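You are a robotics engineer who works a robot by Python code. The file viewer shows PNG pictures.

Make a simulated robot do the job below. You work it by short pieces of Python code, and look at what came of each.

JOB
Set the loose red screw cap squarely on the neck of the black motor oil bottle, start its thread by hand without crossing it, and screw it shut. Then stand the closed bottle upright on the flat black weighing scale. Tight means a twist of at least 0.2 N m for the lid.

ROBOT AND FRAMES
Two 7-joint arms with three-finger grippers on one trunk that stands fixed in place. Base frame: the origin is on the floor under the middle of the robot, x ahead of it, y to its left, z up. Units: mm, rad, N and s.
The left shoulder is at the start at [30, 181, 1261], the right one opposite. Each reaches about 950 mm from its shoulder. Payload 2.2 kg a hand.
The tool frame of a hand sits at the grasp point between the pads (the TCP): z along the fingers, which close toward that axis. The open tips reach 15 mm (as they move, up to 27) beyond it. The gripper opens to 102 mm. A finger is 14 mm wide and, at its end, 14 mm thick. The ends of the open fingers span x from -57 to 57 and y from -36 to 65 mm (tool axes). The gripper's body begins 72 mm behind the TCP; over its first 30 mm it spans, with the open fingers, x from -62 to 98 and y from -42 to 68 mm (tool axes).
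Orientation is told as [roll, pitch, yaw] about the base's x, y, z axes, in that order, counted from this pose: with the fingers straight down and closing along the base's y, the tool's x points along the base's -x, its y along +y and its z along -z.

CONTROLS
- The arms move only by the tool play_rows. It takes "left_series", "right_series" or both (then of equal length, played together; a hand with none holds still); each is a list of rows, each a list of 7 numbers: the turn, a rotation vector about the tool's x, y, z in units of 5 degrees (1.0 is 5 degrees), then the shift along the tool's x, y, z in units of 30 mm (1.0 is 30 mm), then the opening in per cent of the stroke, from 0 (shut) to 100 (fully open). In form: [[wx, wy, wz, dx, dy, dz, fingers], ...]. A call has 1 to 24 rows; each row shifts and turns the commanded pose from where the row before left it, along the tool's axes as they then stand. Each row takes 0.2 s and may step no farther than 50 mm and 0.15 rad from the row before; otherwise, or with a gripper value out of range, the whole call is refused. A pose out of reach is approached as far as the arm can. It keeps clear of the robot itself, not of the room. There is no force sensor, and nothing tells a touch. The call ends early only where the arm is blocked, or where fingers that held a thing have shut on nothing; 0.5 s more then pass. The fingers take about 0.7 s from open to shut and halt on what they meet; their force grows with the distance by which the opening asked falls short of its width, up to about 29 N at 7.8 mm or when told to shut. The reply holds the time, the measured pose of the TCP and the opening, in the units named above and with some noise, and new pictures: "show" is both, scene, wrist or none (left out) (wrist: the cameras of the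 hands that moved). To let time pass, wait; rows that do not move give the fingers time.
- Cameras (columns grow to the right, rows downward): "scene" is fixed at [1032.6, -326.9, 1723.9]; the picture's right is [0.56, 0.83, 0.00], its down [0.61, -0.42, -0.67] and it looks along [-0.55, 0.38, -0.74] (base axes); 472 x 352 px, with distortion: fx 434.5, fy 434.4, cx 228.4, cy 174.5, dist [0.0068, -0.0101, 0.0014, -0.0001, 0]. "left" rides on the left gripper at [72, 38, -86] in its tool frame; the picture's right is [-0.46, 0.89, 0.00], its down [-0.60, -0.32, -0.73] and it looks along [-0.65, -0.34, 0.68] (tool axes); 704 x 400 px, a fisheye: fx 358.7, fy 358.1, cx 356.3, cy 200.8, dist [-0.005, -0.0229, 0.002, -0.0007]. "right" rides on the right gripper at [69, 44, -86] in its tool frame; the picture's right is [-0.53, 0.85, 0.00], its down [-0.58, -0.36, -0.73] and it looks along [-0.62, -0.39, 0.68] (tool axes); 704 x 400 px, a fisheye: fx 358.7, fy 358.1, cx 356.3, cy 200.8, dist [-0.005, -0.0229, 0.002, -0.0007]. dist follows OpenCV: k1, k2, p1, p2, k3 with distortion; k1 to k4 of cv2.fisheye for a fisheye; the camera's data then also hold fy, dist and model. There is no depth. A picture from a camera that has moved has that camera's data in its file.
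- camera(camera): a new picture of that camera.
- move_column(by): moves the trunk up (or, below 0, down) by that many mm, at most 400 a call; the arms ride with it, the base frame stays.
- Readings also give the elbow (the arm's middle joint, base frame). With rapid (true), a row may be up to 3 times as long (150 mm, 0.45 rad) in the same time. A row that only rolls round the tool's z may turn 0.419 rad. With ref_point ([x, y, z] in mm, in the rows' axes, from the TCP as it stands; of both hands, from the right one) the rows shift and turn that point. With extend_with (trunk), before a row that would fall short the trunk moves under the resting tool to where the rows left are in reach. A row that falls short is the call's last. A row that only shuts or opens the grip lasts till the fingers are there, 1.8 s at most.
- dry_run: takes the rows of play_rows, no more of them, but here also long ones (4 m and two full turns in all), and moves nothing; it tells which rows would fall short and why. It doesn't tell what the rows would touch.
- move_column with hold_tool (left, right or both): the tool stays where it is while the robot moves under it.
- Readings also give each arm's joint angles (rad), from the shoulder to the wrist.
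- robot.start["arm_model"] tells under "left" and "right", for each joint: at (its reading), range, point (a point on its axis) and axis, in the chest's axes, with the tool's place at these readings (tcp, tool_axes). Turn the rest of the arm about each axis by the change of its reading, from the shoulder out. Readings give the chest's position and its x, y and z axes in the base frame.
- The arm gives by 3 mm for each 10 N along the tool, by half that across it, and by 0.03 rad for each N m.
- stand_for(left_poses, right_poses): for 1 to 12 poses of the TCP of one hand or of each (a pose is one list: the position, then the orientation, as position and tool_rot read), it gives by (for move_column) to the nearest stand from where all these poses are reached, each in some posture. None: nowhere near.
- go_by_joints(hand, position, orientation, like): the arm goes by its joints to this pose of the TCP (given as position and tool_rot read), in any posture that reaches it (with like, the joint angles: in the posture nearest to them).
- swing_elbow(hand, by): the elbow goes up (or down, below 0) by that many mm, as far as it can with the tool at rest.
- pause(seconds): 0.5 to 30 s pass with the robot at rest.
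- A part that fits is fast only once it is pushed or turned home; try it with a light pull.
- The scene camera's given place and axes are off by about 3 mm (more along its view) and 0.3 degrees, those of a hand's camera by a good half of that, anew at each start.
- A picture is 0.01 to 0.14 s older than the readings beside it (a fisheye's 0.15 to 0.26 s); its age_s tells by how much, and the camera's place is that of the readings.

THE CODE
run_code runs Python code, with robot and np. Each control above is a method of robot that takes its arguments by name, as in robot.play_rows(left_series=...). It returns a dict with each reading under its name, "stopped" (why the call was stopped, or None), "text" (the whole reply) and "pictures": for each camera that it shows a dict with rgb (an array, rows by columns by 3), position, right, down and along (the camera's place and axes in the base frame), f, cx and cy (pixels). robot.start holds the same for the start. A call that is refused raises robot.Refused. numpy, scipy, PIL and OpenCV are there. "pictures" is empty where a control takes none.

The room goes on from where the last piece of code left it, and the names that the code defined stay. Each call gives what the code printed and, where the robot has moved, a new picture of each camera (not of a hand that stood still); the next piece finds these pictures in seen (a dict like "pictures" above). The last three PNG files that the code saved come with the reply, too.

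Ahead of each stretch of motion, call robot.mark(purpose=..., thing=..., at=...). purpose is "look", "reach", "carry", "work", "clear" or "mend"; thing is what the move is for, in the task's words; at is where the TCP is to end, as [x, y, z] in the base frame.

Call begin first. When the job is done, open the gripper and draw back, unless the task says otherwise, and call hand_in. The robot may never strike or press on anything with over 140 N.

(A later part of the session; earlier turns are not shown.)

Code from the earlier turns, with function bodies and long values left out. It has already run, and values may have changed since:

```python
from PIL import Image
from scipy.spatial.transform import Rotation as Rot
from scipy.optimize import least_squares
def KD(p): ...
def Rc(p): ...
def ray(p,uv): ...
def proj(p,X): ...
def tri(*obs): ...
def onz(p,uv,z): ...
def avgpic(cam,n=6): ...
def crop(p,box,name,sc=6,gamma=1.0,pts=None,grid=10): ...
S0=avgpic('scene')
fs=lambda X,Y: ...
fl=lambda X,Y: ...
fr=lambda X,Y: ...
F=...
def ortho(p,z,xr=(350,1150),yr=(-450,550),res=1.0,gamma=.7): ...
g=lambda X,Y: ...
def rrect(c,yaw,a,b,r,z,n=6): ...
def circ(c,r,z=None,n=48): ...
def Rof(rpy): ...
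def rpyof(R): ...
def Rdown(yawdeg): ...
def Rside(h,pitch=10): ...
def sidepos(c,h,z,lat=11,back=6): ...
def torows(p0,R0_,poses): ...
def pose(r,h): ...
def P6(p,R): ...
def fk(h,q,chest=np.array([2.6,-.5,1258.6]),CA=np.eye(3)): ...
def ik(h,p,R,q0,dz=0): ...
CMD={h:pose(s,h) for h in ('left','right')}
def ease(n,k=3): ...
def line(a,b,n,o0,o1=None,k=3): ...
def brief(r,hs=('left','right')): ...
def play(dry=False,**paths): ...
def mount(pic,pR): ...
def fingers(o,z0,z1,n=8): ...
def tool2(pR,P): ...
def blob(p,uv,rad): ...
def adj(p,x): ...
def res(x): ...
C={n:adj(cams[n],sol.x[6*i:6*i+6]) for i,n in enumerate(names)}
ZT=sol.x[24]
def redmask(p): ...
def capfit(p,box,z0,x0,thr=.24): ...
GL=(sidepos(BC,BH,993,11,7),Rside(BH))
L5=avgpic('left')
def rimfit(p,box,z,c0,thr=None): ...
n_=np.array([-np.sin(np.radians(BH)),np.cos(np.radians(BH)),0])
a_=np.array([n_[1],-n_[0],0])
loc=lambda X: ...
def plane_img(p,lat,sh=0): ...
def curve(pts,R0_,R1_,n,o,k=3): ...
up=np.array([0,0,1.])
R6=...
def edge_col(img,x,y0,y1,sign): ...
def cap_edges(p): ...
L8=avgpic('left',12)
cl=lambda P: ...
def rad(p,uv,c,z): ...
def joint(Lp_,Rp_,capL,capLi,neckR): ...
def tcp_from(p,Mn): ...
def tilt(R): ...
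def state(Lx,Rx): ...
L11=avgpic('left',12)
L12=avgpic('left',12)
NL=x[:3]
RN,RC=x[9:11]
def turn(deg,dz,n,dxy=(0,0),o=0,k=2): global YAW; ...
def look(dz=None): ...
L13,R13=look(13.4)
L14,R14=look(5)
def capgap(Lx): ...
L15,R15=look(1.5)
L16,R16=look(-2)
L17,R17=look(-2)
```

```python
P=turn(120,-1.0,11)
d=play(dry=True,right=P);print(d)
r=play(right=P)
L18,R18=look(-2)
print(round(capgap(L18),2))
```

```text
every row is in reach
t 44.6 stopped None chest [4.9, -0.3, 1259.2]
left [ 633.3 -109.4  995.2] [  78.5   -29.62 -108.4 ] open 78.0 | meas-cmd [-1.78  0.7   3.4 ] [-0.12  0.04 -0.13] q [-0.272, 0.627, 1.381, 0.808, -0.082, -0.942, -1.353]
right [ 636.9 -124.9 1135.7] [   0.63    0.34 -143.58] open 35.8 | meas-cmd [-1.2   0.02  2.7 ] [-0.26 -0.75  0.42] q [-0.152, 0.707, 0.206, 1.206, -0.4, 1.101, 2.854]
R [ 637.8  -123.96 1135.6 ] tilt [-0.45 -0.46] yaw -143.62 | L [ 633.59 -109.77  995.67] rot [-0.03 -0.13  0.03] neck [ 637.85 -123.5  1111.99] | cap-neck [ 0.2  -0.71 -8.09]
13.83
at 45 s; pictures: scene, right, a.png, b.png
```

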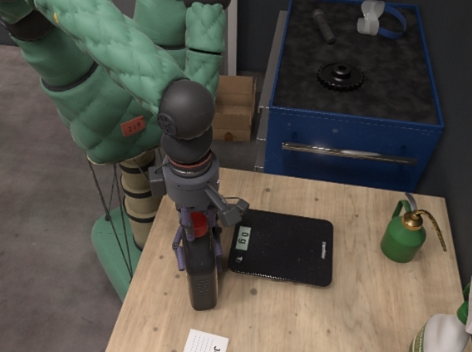

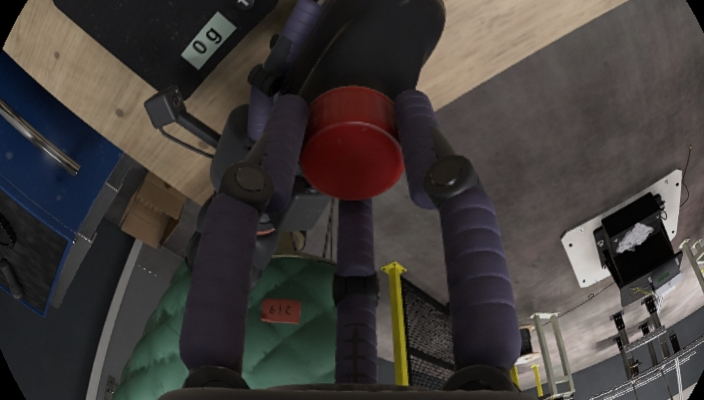

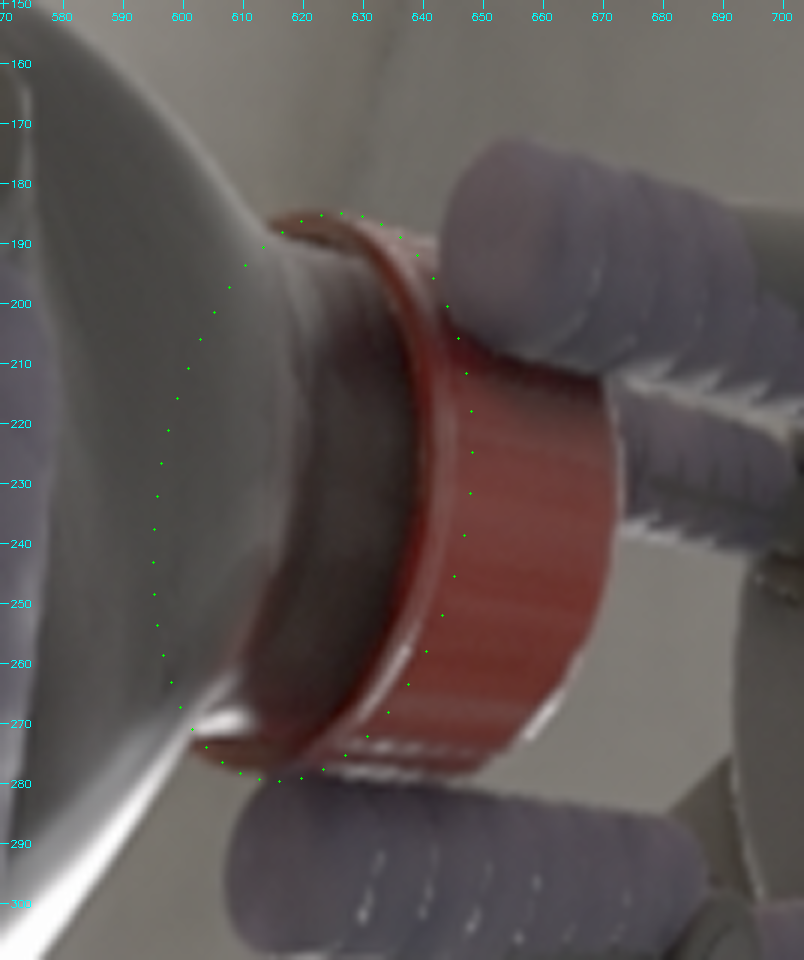

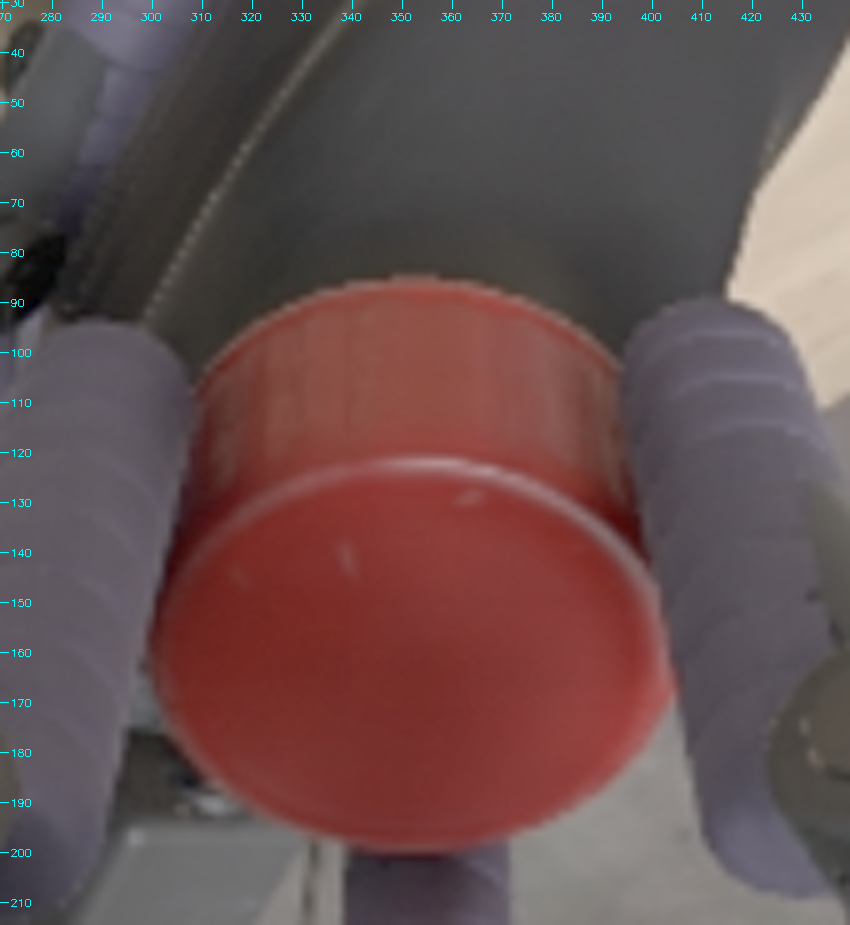

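```python
P=turn(0,2.0,1,o=0)
P+=[(P[-1][0],P[-1][1],54)]
sv=CMD['right'];CMD['right']=P[-1][:2]
P+=turn(-240,0,13,o=54,k=2);CMD['right']=sv
P+=[(P[-1][0],P[-1][1],54),(P[-1][0],P[-1][1],0)]
print(play(dry=True,right=P))
r=play(right=P)
L19,R19=look(-2)
print(round(capgap(L19),2))
```

```text
every row is in reach
t 49.3 stopped None chest [5.0, -0.3, 1259.1]
left [ 632.9 -109.4  995.3] [  78.72  -29.74 -108.52] open 78.0 | meas-cmd [-2.18  0.7   3.5 ] [-0.29 -0.12 -0.13] q [-0.272, 0.628, 1.382, 0.808, -0.084, -0.948, -1.351]
right [ 637.3 -124.6 1136.1] [ 0.06 -0.06 96.14] open 35.8 | meas-cmd [-0.8   0.32  1.1 ] [ 0.1  -0.04  0.14] q [-0.148, 0.745, 0.129, 1.244, -0.387, 1.108, -1.339]
R [ 637.45 -123.36 1136.05] tilt [0.15 0.06] yaw 96.18 | L [ 632.36 -110.95  994.25] rot [-0.09 -0.35  0.2 ] neck [ 636.2  -124.56 1110.59] | cap-neck [ 1.22  1.28 -6.24]
13.83
at 49 s; pictures: scene, right, a.png, b.png
```

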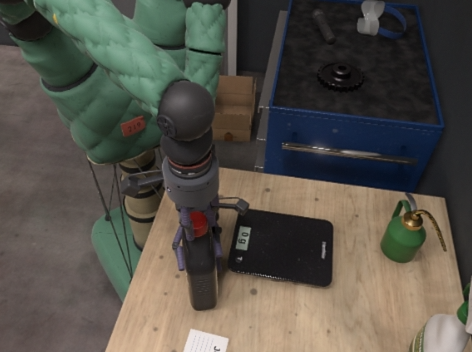

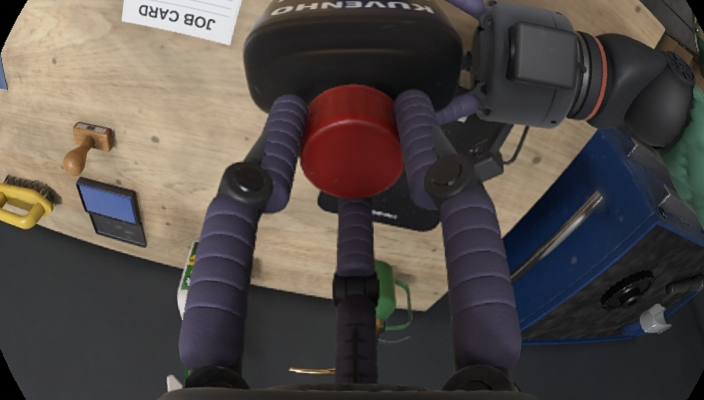

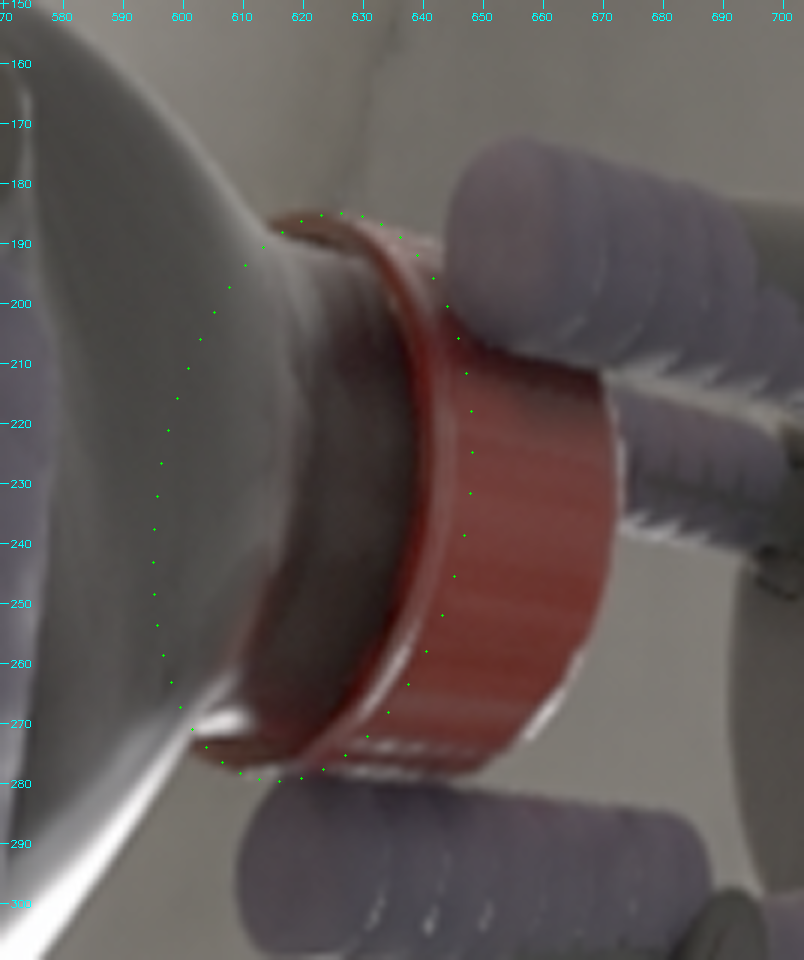

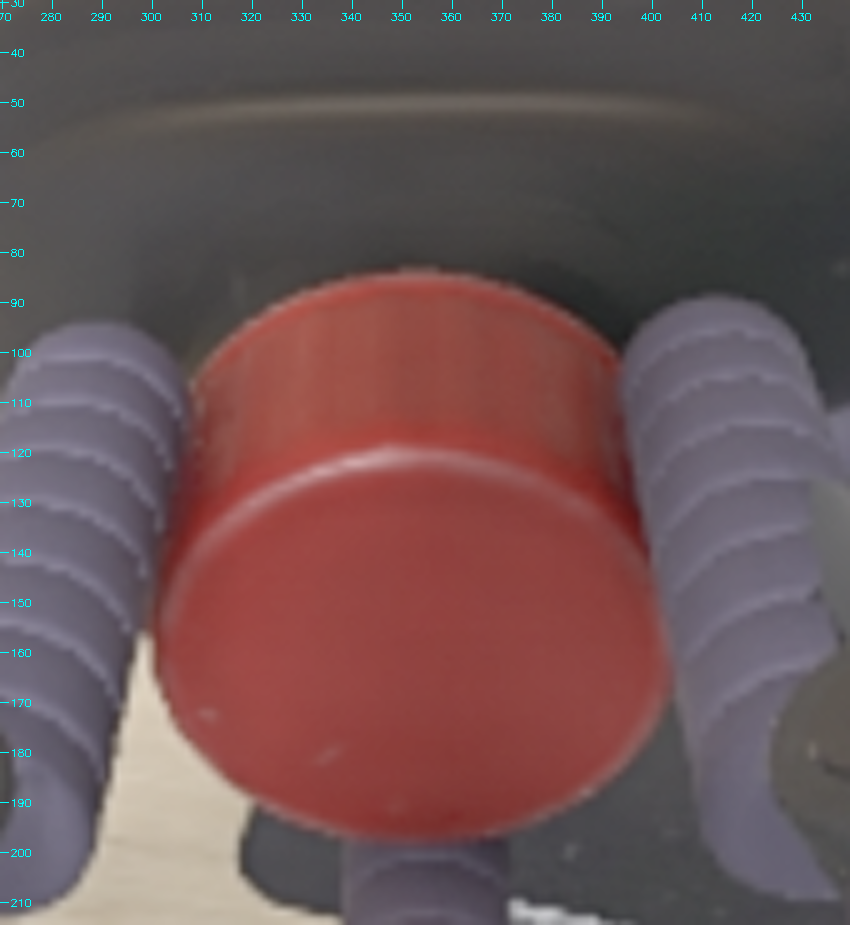

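```python
def lag(r,h): return np.degrees(Rot.from_matrix(pose(r,h)[1]@CMD[h][1].T).as_rotvec()[2])
for deg,dz in [(50,-1.2),(35,-.4),(35,-.4)]:
    r=play(right=turn(deg,dz,5 if deg>40 else 4,k=1))
    print('lags',lag(r,'right'),lag(r,'left'))
    if r['stopped'] or lag(r,'right')>.7 or lag(r,'left')<-.45: break
L20,R20=look(-2)
print(round(capgap(L20),2))
```

```text
t 50.7 stopped None chest [4.8, -0.4, 1259.2]
left [ 633.  -110.   996.1] [  78.55  -29.97 -109.84] open 78.0 | meas-cmd [-2.08  0.1   4.3 ] [-0.46  0.1  -1.53] q [-0.258, 0.623, 1.377, 0.812, -0.131, -0.934, -1.326]
right [ 636.8 -125.  1135.6] [-0.23  0.23 47.73] open 36.1 | meas-cmd [-1.3  -0.08  1.8 ] [-0.27 -0.11  1.73] q [-0.152, 0.73, 0.162, 1.227, -0.396, 1.108, -0.489]
lags 1.7281241844181308 -1.5308989966020397
R [ 637.   -124.43 1134.84] tilt [-0.12 -0.14] yaw 47.78 | L [ 631.27 -111.44  992.97] rot [-0.4   0.01 -1.46] neck [ 635.45 -124.55 1109.36] | cap-neck [ 1.63  0.06 -6.22]
15.28
at 51 s; pictures: scene, right, a.png, b.png
```

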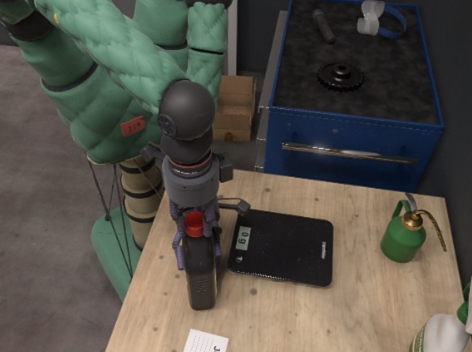

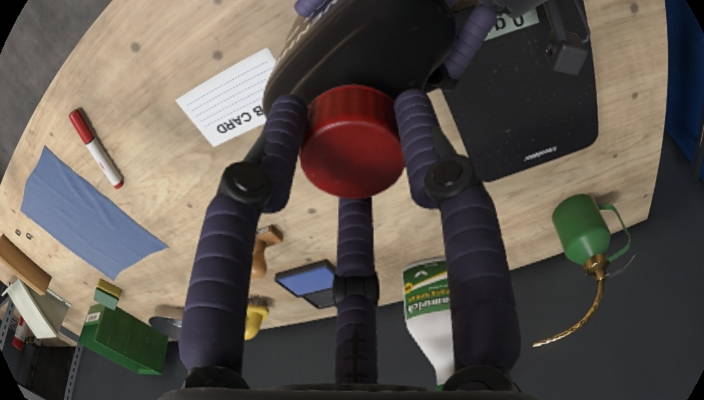

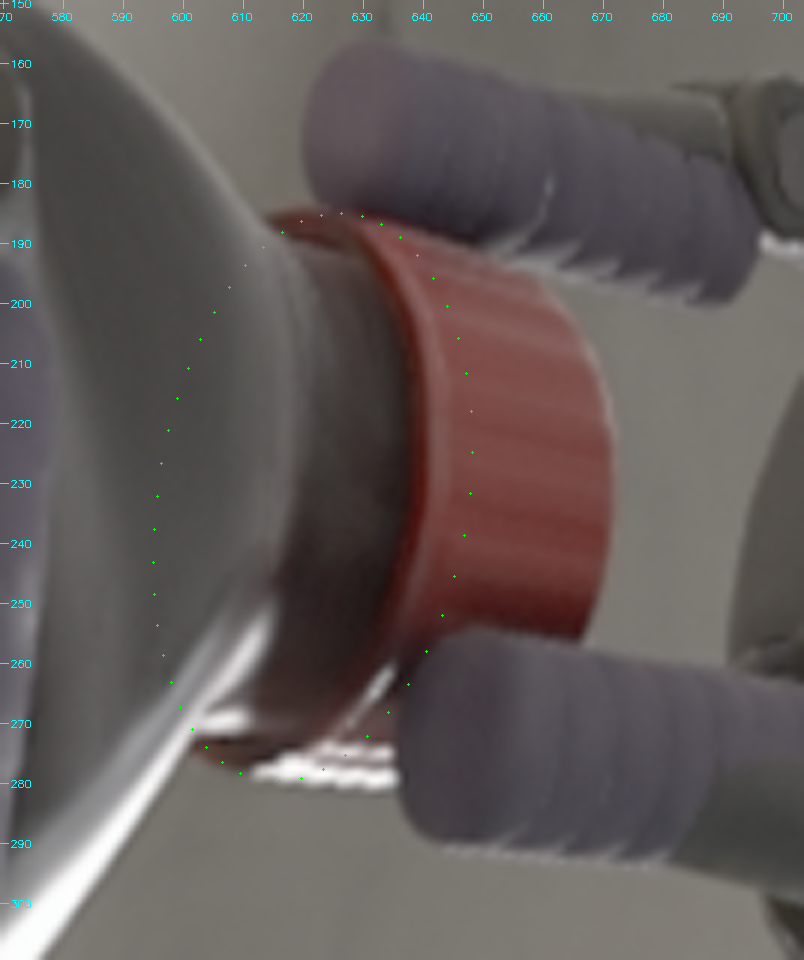

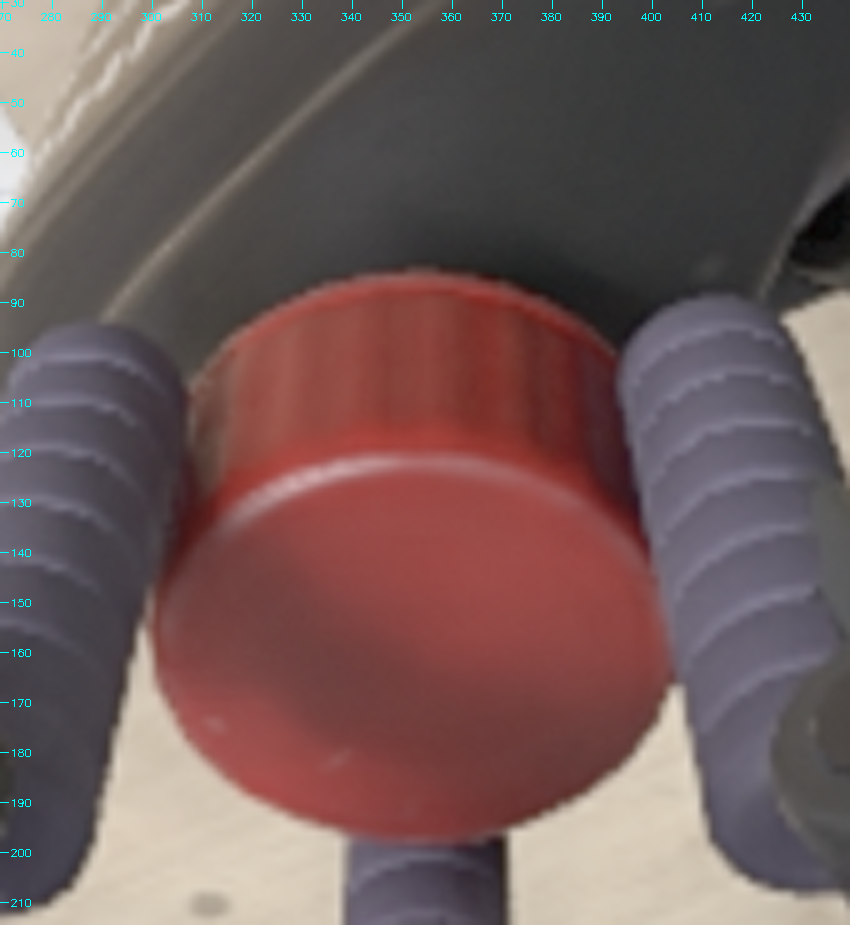

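```python
p0,Rr=CMD['right'];end=np.array([575,-215,1255.])
robot.mark(purpose='clear',thing='red screw cap',at=end.tolist())
P=[(p0,Rr,60)]
Q=curve([p0,p0+90*up,end],Rr,Rr,9,60,k=3)
P+=[(a,b,min(100,60+8*i)) for i,(a,b,_) in enumerate(Q)]
r=play(right=P)
L21=avgpic('left',10);S21=avgpic('scene');R21=avgpic('right')
print(capgap(L21))
crop(L21,(570,150,704,310),'a.png',6,0.55,proj(L8,np.vstack([circ(NL+[0,0,-5],RC),circ(NL+[0,0,capgap(L21)],RC)])))
a=L5['rgb'].mean(2);b=L21['rgb'].mean(2)
Image.fromarray((255*(np.dstack([a,b,b])/255)**.6).astype(np.uint8)).resize((1408,800)).save('b.png')
Image.fromarray(ortho(C['S0'],916,(500,850),(-120,260),res=.4)).save('c.png')
print([tri((C['S0'],F[k][0]),(C['L0'],F[k][1]),(C['R0'],F[k][2]))[0] for k in ('disp1','disp2','tare','speck','logo1')],ZT)
```

```text
t 53.8 stopped None chest [3.7, -0.4, 1258.1]
left [ 633.9 -110.4  994.4] [  78.44  -29.62 -108.4 ] open 78.0 | meas-cmd [-1.18 -0.3   2.6 ] [-0.1   0.08 -0.16] q [-0.272, 0.628, 1.379, 0.808, -0.082, -0.942, -1.353]
right [ 574.1 -215.5 1255.9] [-0.06  0.06 46.18] open 99.9 | meas-cmd [-0.9 -0.5  0.9] [-0.03 -0.1   0.18] q [-0.087, 0.417, 0.122, 1.396, -0.372, 1.257, -0.593]
12.928417928090033
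[array([612.36, -22.14, 916.86]), array([630.08,  -3.47, 916.13]), array([637.63, -30.82, 916.47]), array([710.1 ,  74.91, 915.71]), array([707.38, 149.45, 916.2 ])] 897.7137503182912
at 54 s; pictures: scene, right, a.png, b.png, c.png
```

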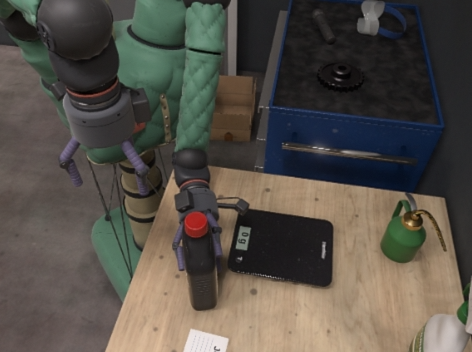

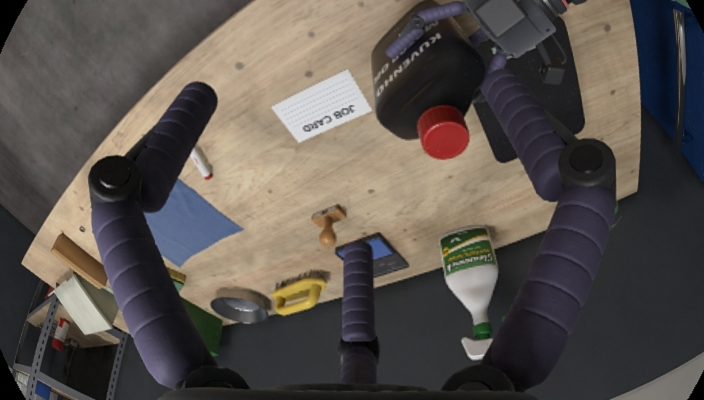

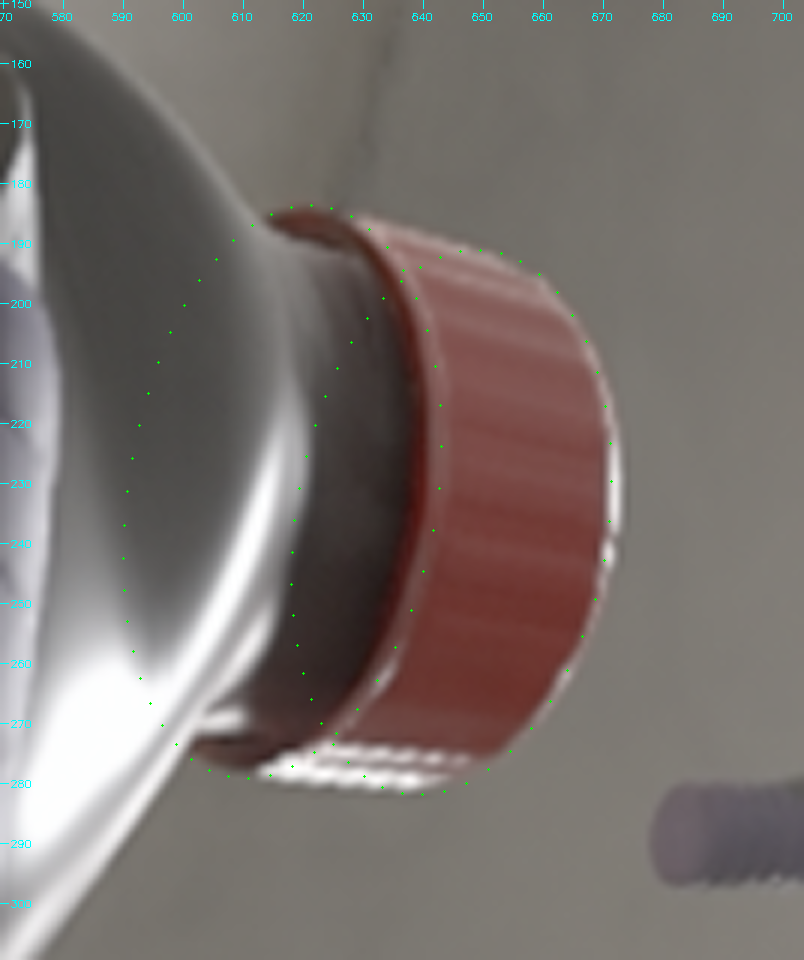

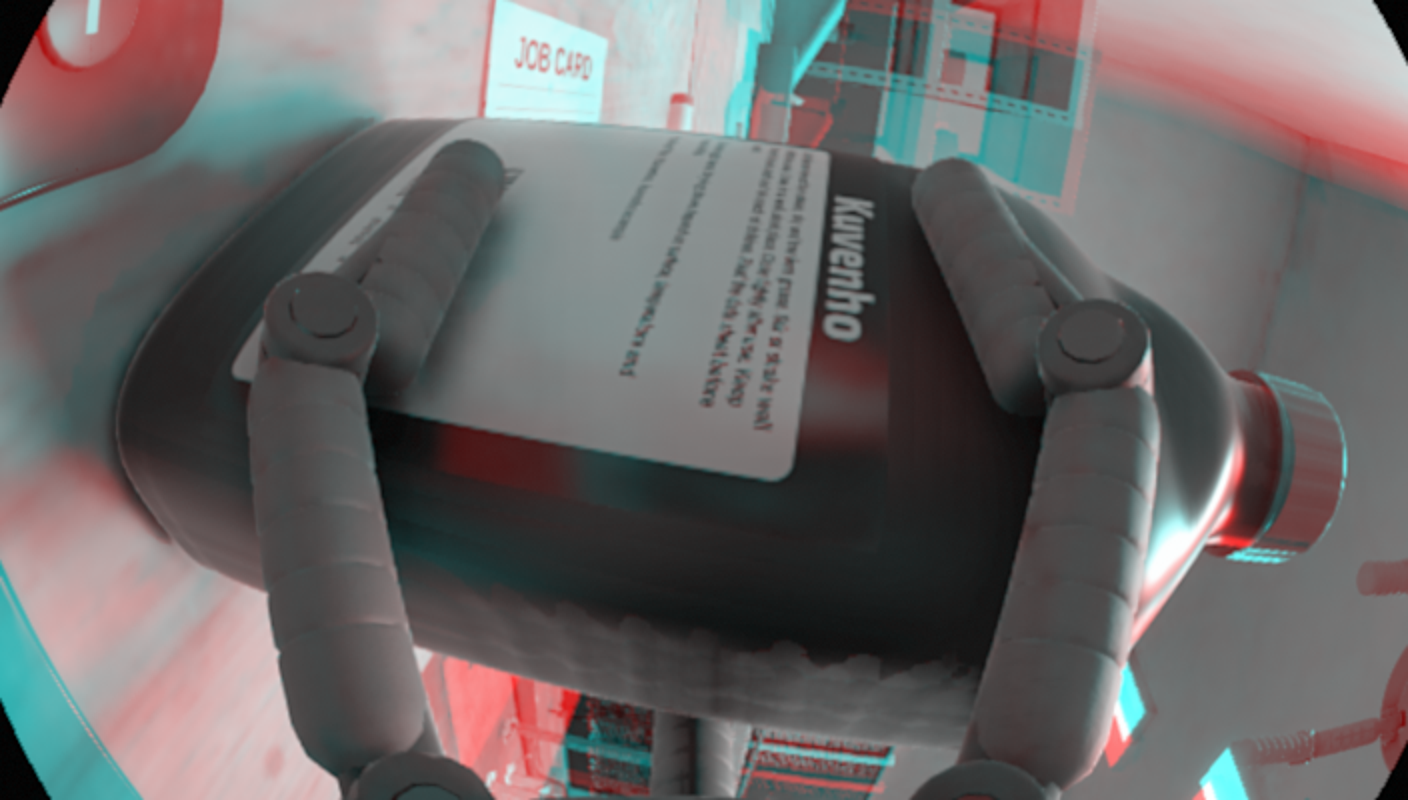

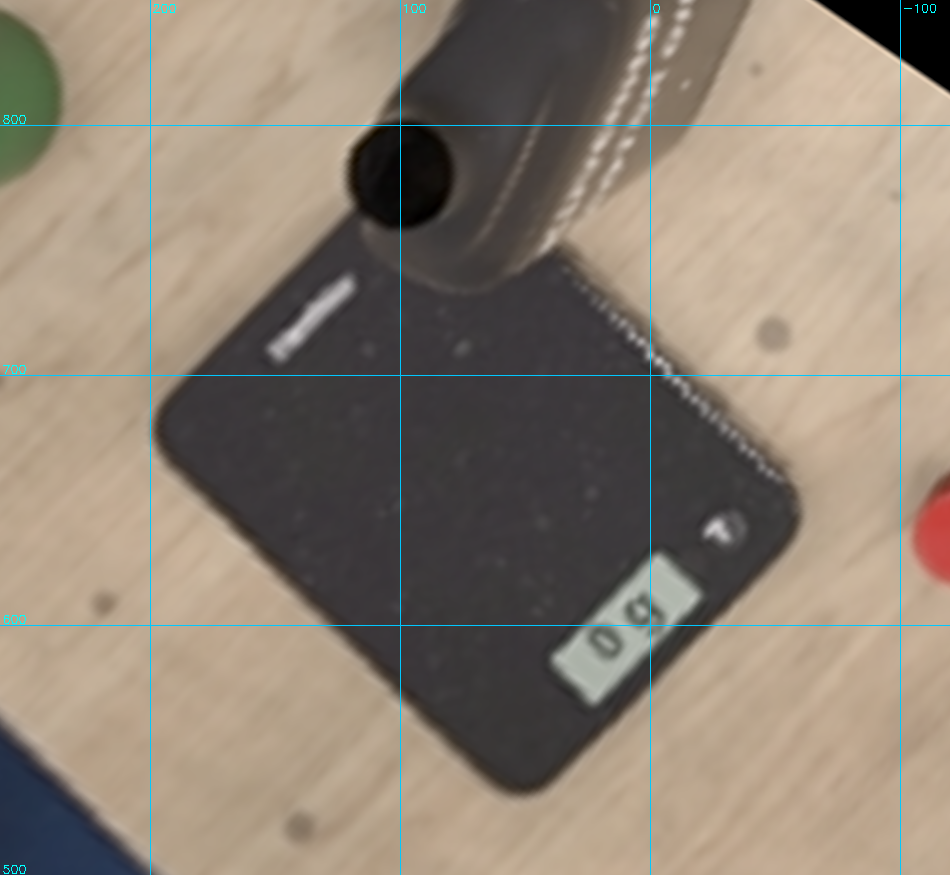

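```python
SC=np.array([666.,75.]);p0=CMD['left'][0];pe=p0+np.r_[SC-[637.5,-123.8],18.8]
P=curve([p0,p0+58*up,pe+40*up,pe+5*up],GL[1],GL[1],16,0,k=4)+[(pe+2.2*up,GL[1],0),(pe,GL[1],0)]
print([(np.round(a[0]-p0).tolist()) for a in P])
d=play(dry=True,left=P);print(d)
if 'every row' in d:
    robot.mark(purpose='carry',thing='closed motor oil bottle',at=[float(v) for v in pe.round()])
    r=play(left=P)
    L22=avgpic('left');S22=avgpic('scene');R22=avgpic('right')
    crop(S22,(210,130,350,300),'a.png',6,0.7)
    crop(R22,(440,0,660,200),'b.png',5,0.7)
```

```text
[[0.0, 0.0, 4.0], [0.0, 1.0, 12.0], [1.0, 5.0, 24.0], [2.0, 15.0, 37.0], [5.0, 32.0, 47.0], [7.0, 52.0, 54.0], [10.0, 72.0, 57.0], [13.0, 92.0, 58.0], [16.0, 112.0, 58.0], [19.0, 132.0, 57.0], [22.0, 152.0, 55.0], [25.0, 172.0, 51.0], [27.0, 187.0, 44.0], [28.0, 195.0, 35.0], [28.0, 198.0, 28.0], [28.0, 199.0, 24.0], [28.0, 199.0, 21.0], [28.0, 199.0, 19.0]]
every row is in reach
t 57.7 stopped None chest [3.8, 0.4, 1259.1]
left [ 660.3   88.6 1013.4] [  78.72  -29.51 -108.4 ] open 78.0 | meas-cmd [-3.28 -0.1   2.8 ] [-0.07 -0.19 -0.01] q [0.166, 0.396, 1.328, 0.993, -0.628, -0.911, -1.124]
right [ 573.3 -214.5 1257.2] [-0.06  0.17 46.18] open 99.9 | meas-cmd [-1.7  0.5  2.2] [-0.11 -0.02  0.18] q [-0.089, 0.417, 0.122, 1.396, -0.372, 1.258, -0.592]
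at 58 s; pictures: scene, left, a.png, b.png
```

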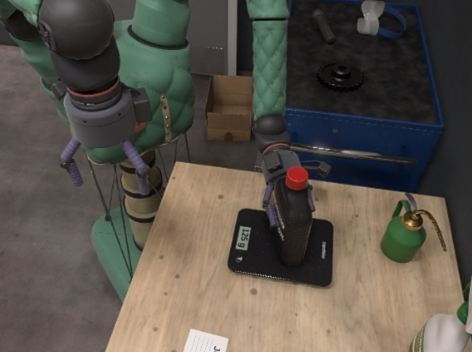

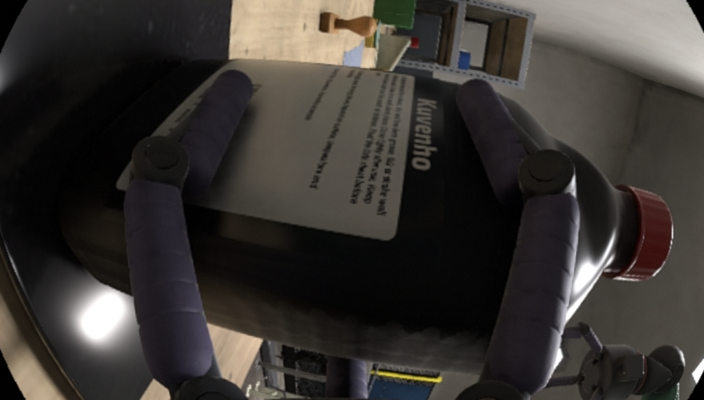

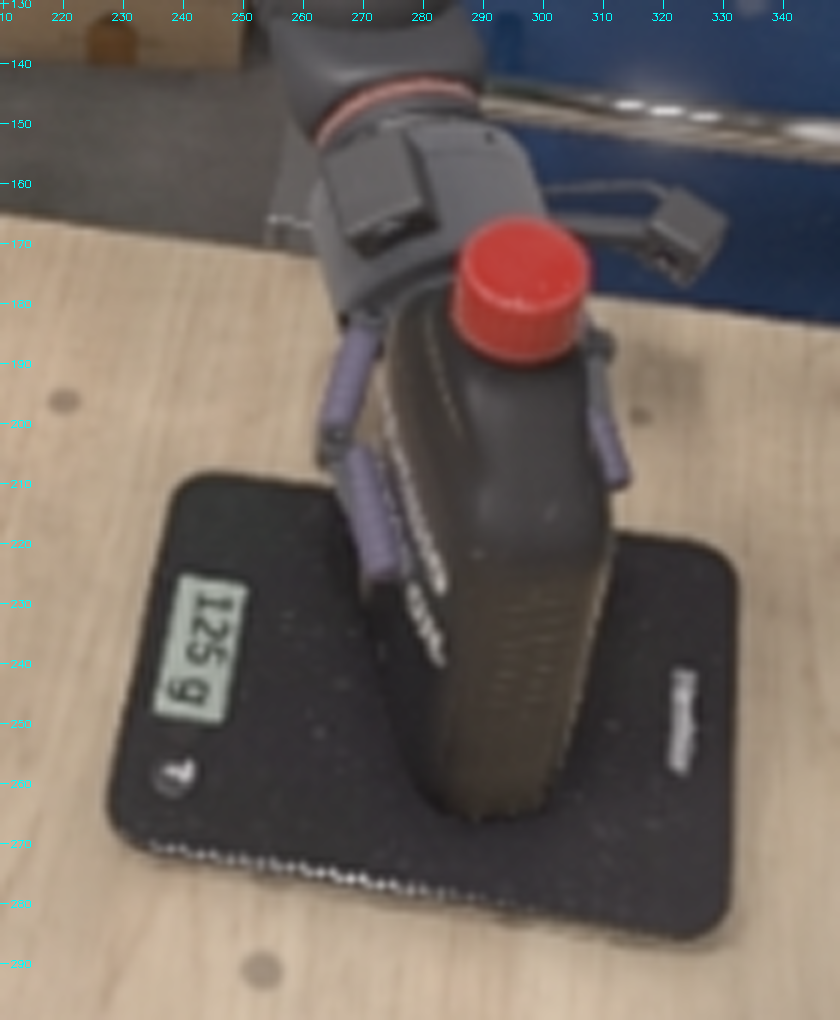

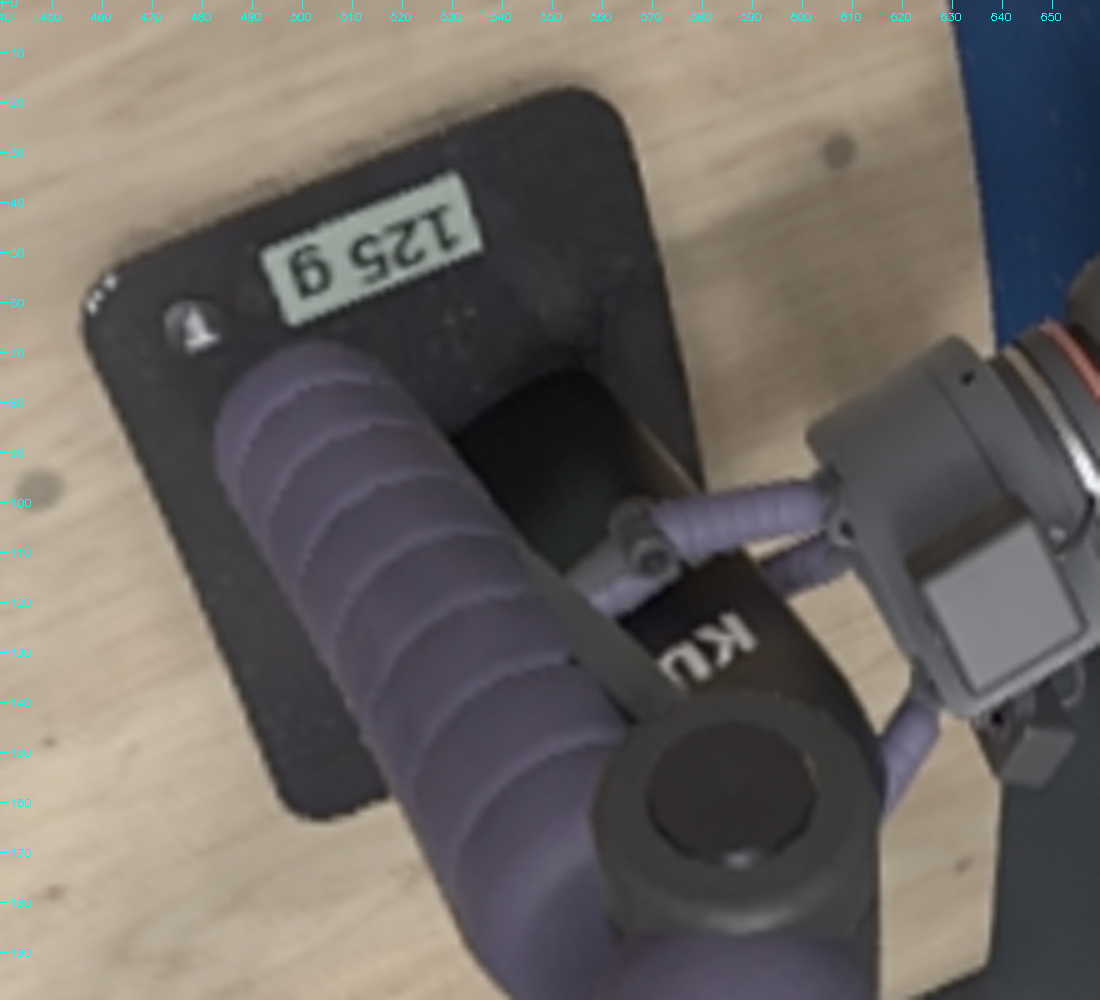

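```python
print('cart corners',tri((C['S0'],(270,107)),(R6,(281,268))),tri((C['S0'],(443,126)),(R6,(85,243))))
p0=CMD['left'][0];pe=p0-130*a_+2*n_+55*up
P=[(p0,GL[1],100)]+curve([p0,p0-20*a_+2*n_+2*up,p0-95*a_+2*n_+18*up,pe],GL[1],GL[1],10,100,k=3)
print('wrist at end',pe-230*GL[1][:,2])
d=play(dry=True,left=P);print(d)
```

```text
cart corners (array([273.  , 342.53, 915.51]), [array([0.2, 0.2]), array([0.3, 0.3])]) (array([636.11, 635.6 , 958.06]), [array([0.1, 0.6]), array([0.2, 0.7])])
wrist at end [ 338.71  235.53 1105.54]
every row is in reach
at 58 s; pictures: scene
```

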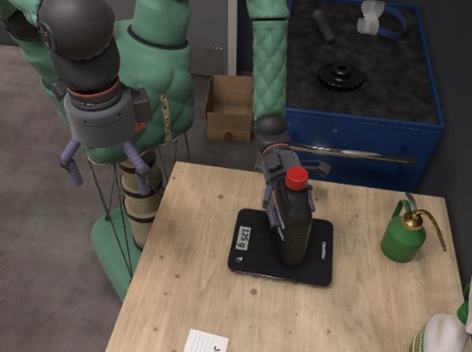

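```python
robot.mark(purpose='clear',thing='closed motor oil bottle',at=[float(v) for v in pe.round()])
r=play(left=P)
L23=avgpic('left');S23=avgpic('scene')
crop(S23,(210,130,350,300),'a.png',6,0.7)
a=S0['rgb'].mean(2);b=S23['rgb'].mean(2)
Image.fromarray((255*(np.dstack([a,b,b])/255)**.7).astype(np.uint8)).resize((1180,880),Image.LANCZOS).save('b.png')
crop(L23,(0,0,704,400),'c.png',2,0.6,grid=0)
```

```text
t 61.0 stopped None chest [3.4, 0.6, 1260.0]
left [ 542.1  144.6 1067.5] [  78.61  -29.51 -108.35] open 99.7 | meas-cmd [-3.53  1.2   1.9 ] [-0.04 -0.09 -0.01] q [0.33, -0.108, 1.466, 1.445, -0.773, -1.012, -1.134]
right [ 573.4 -214.3 1257.1] [-0.06  0.17 46.18] open 99.9 | meas-cmd [-1.6  0.7  2.1] [-0.11 -0.02  0.18] q [-0.087, 0.421, 0.122, 1.395, -0.372, 1.257, -0.592]
at 61 s; pictures: scene, left, a.png, b.png, c.png
```

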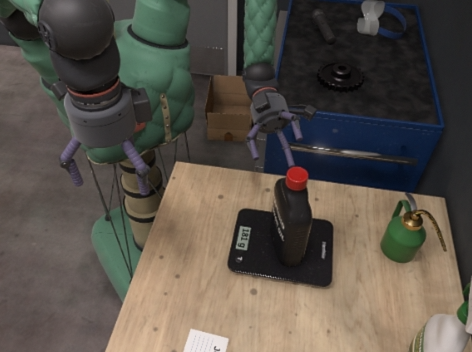

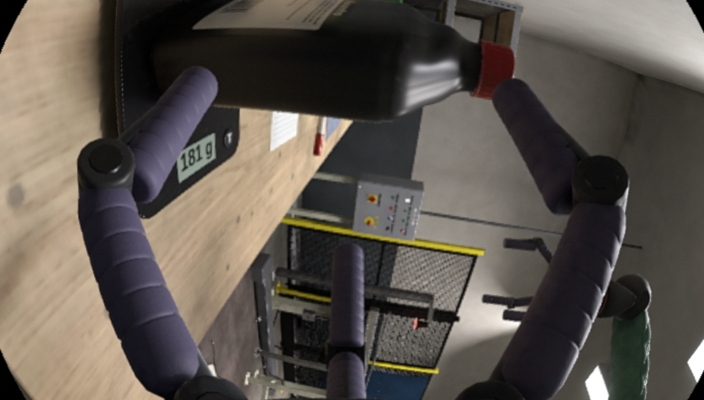

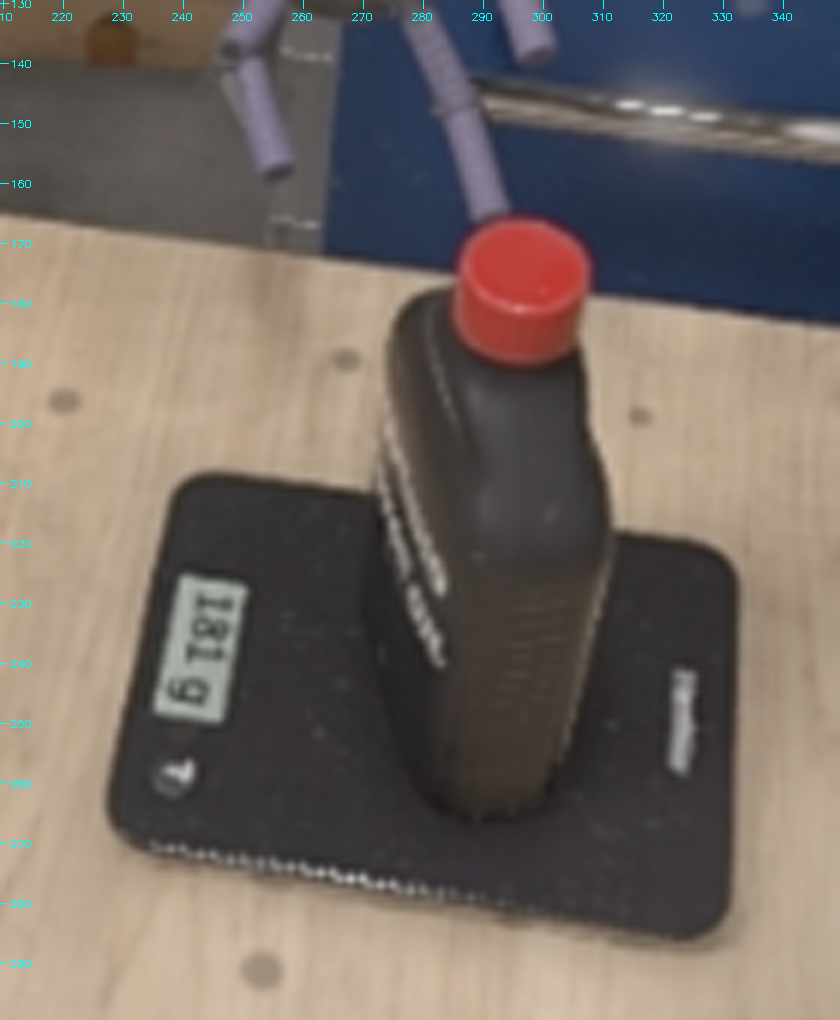

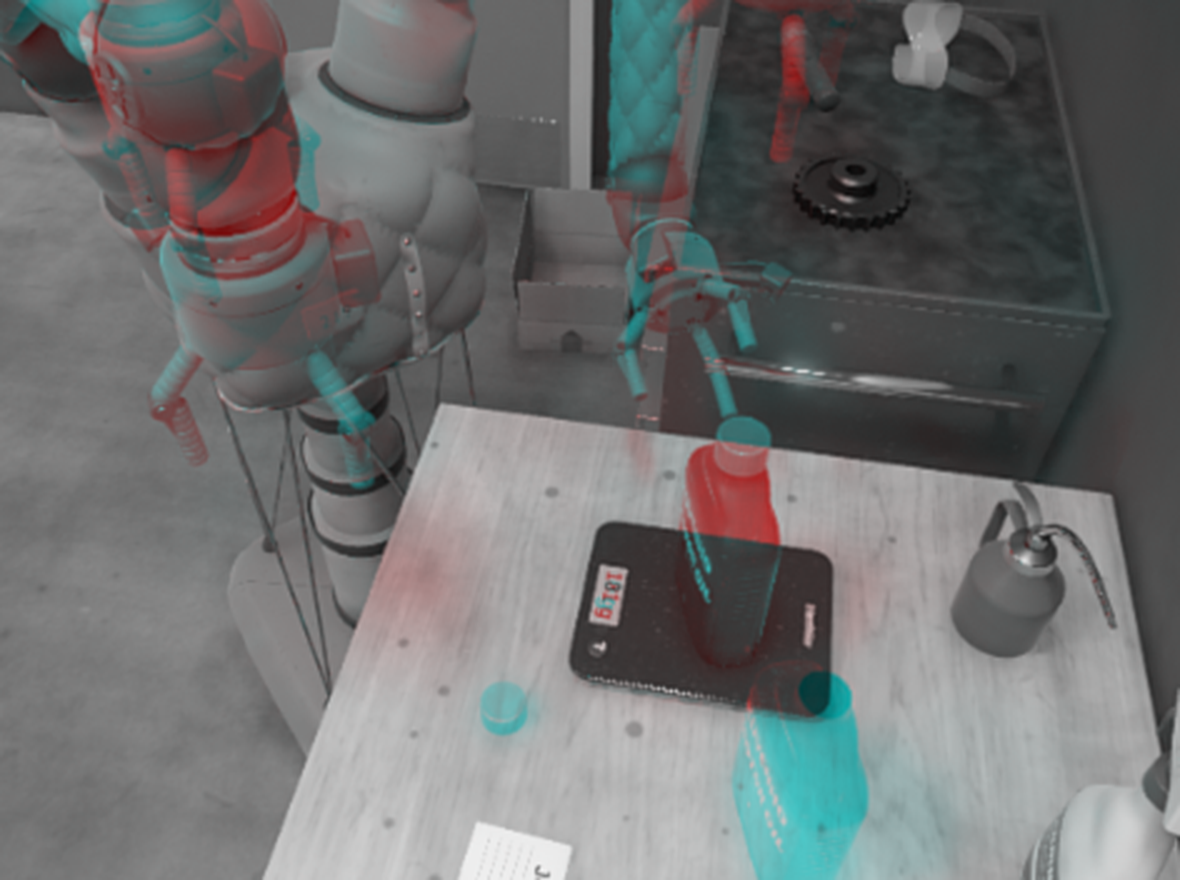

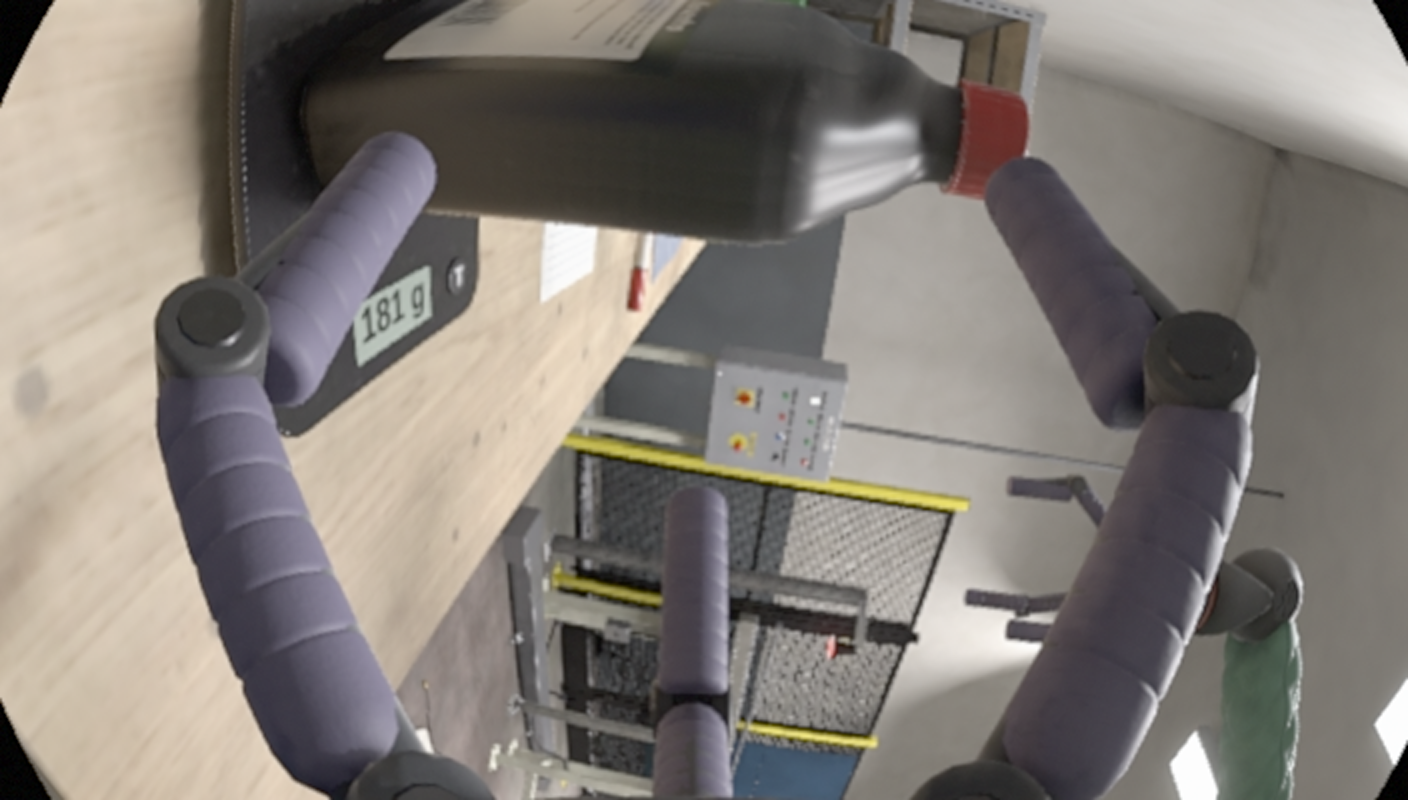

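Request:
hand_in()

```text
Handed in.
```

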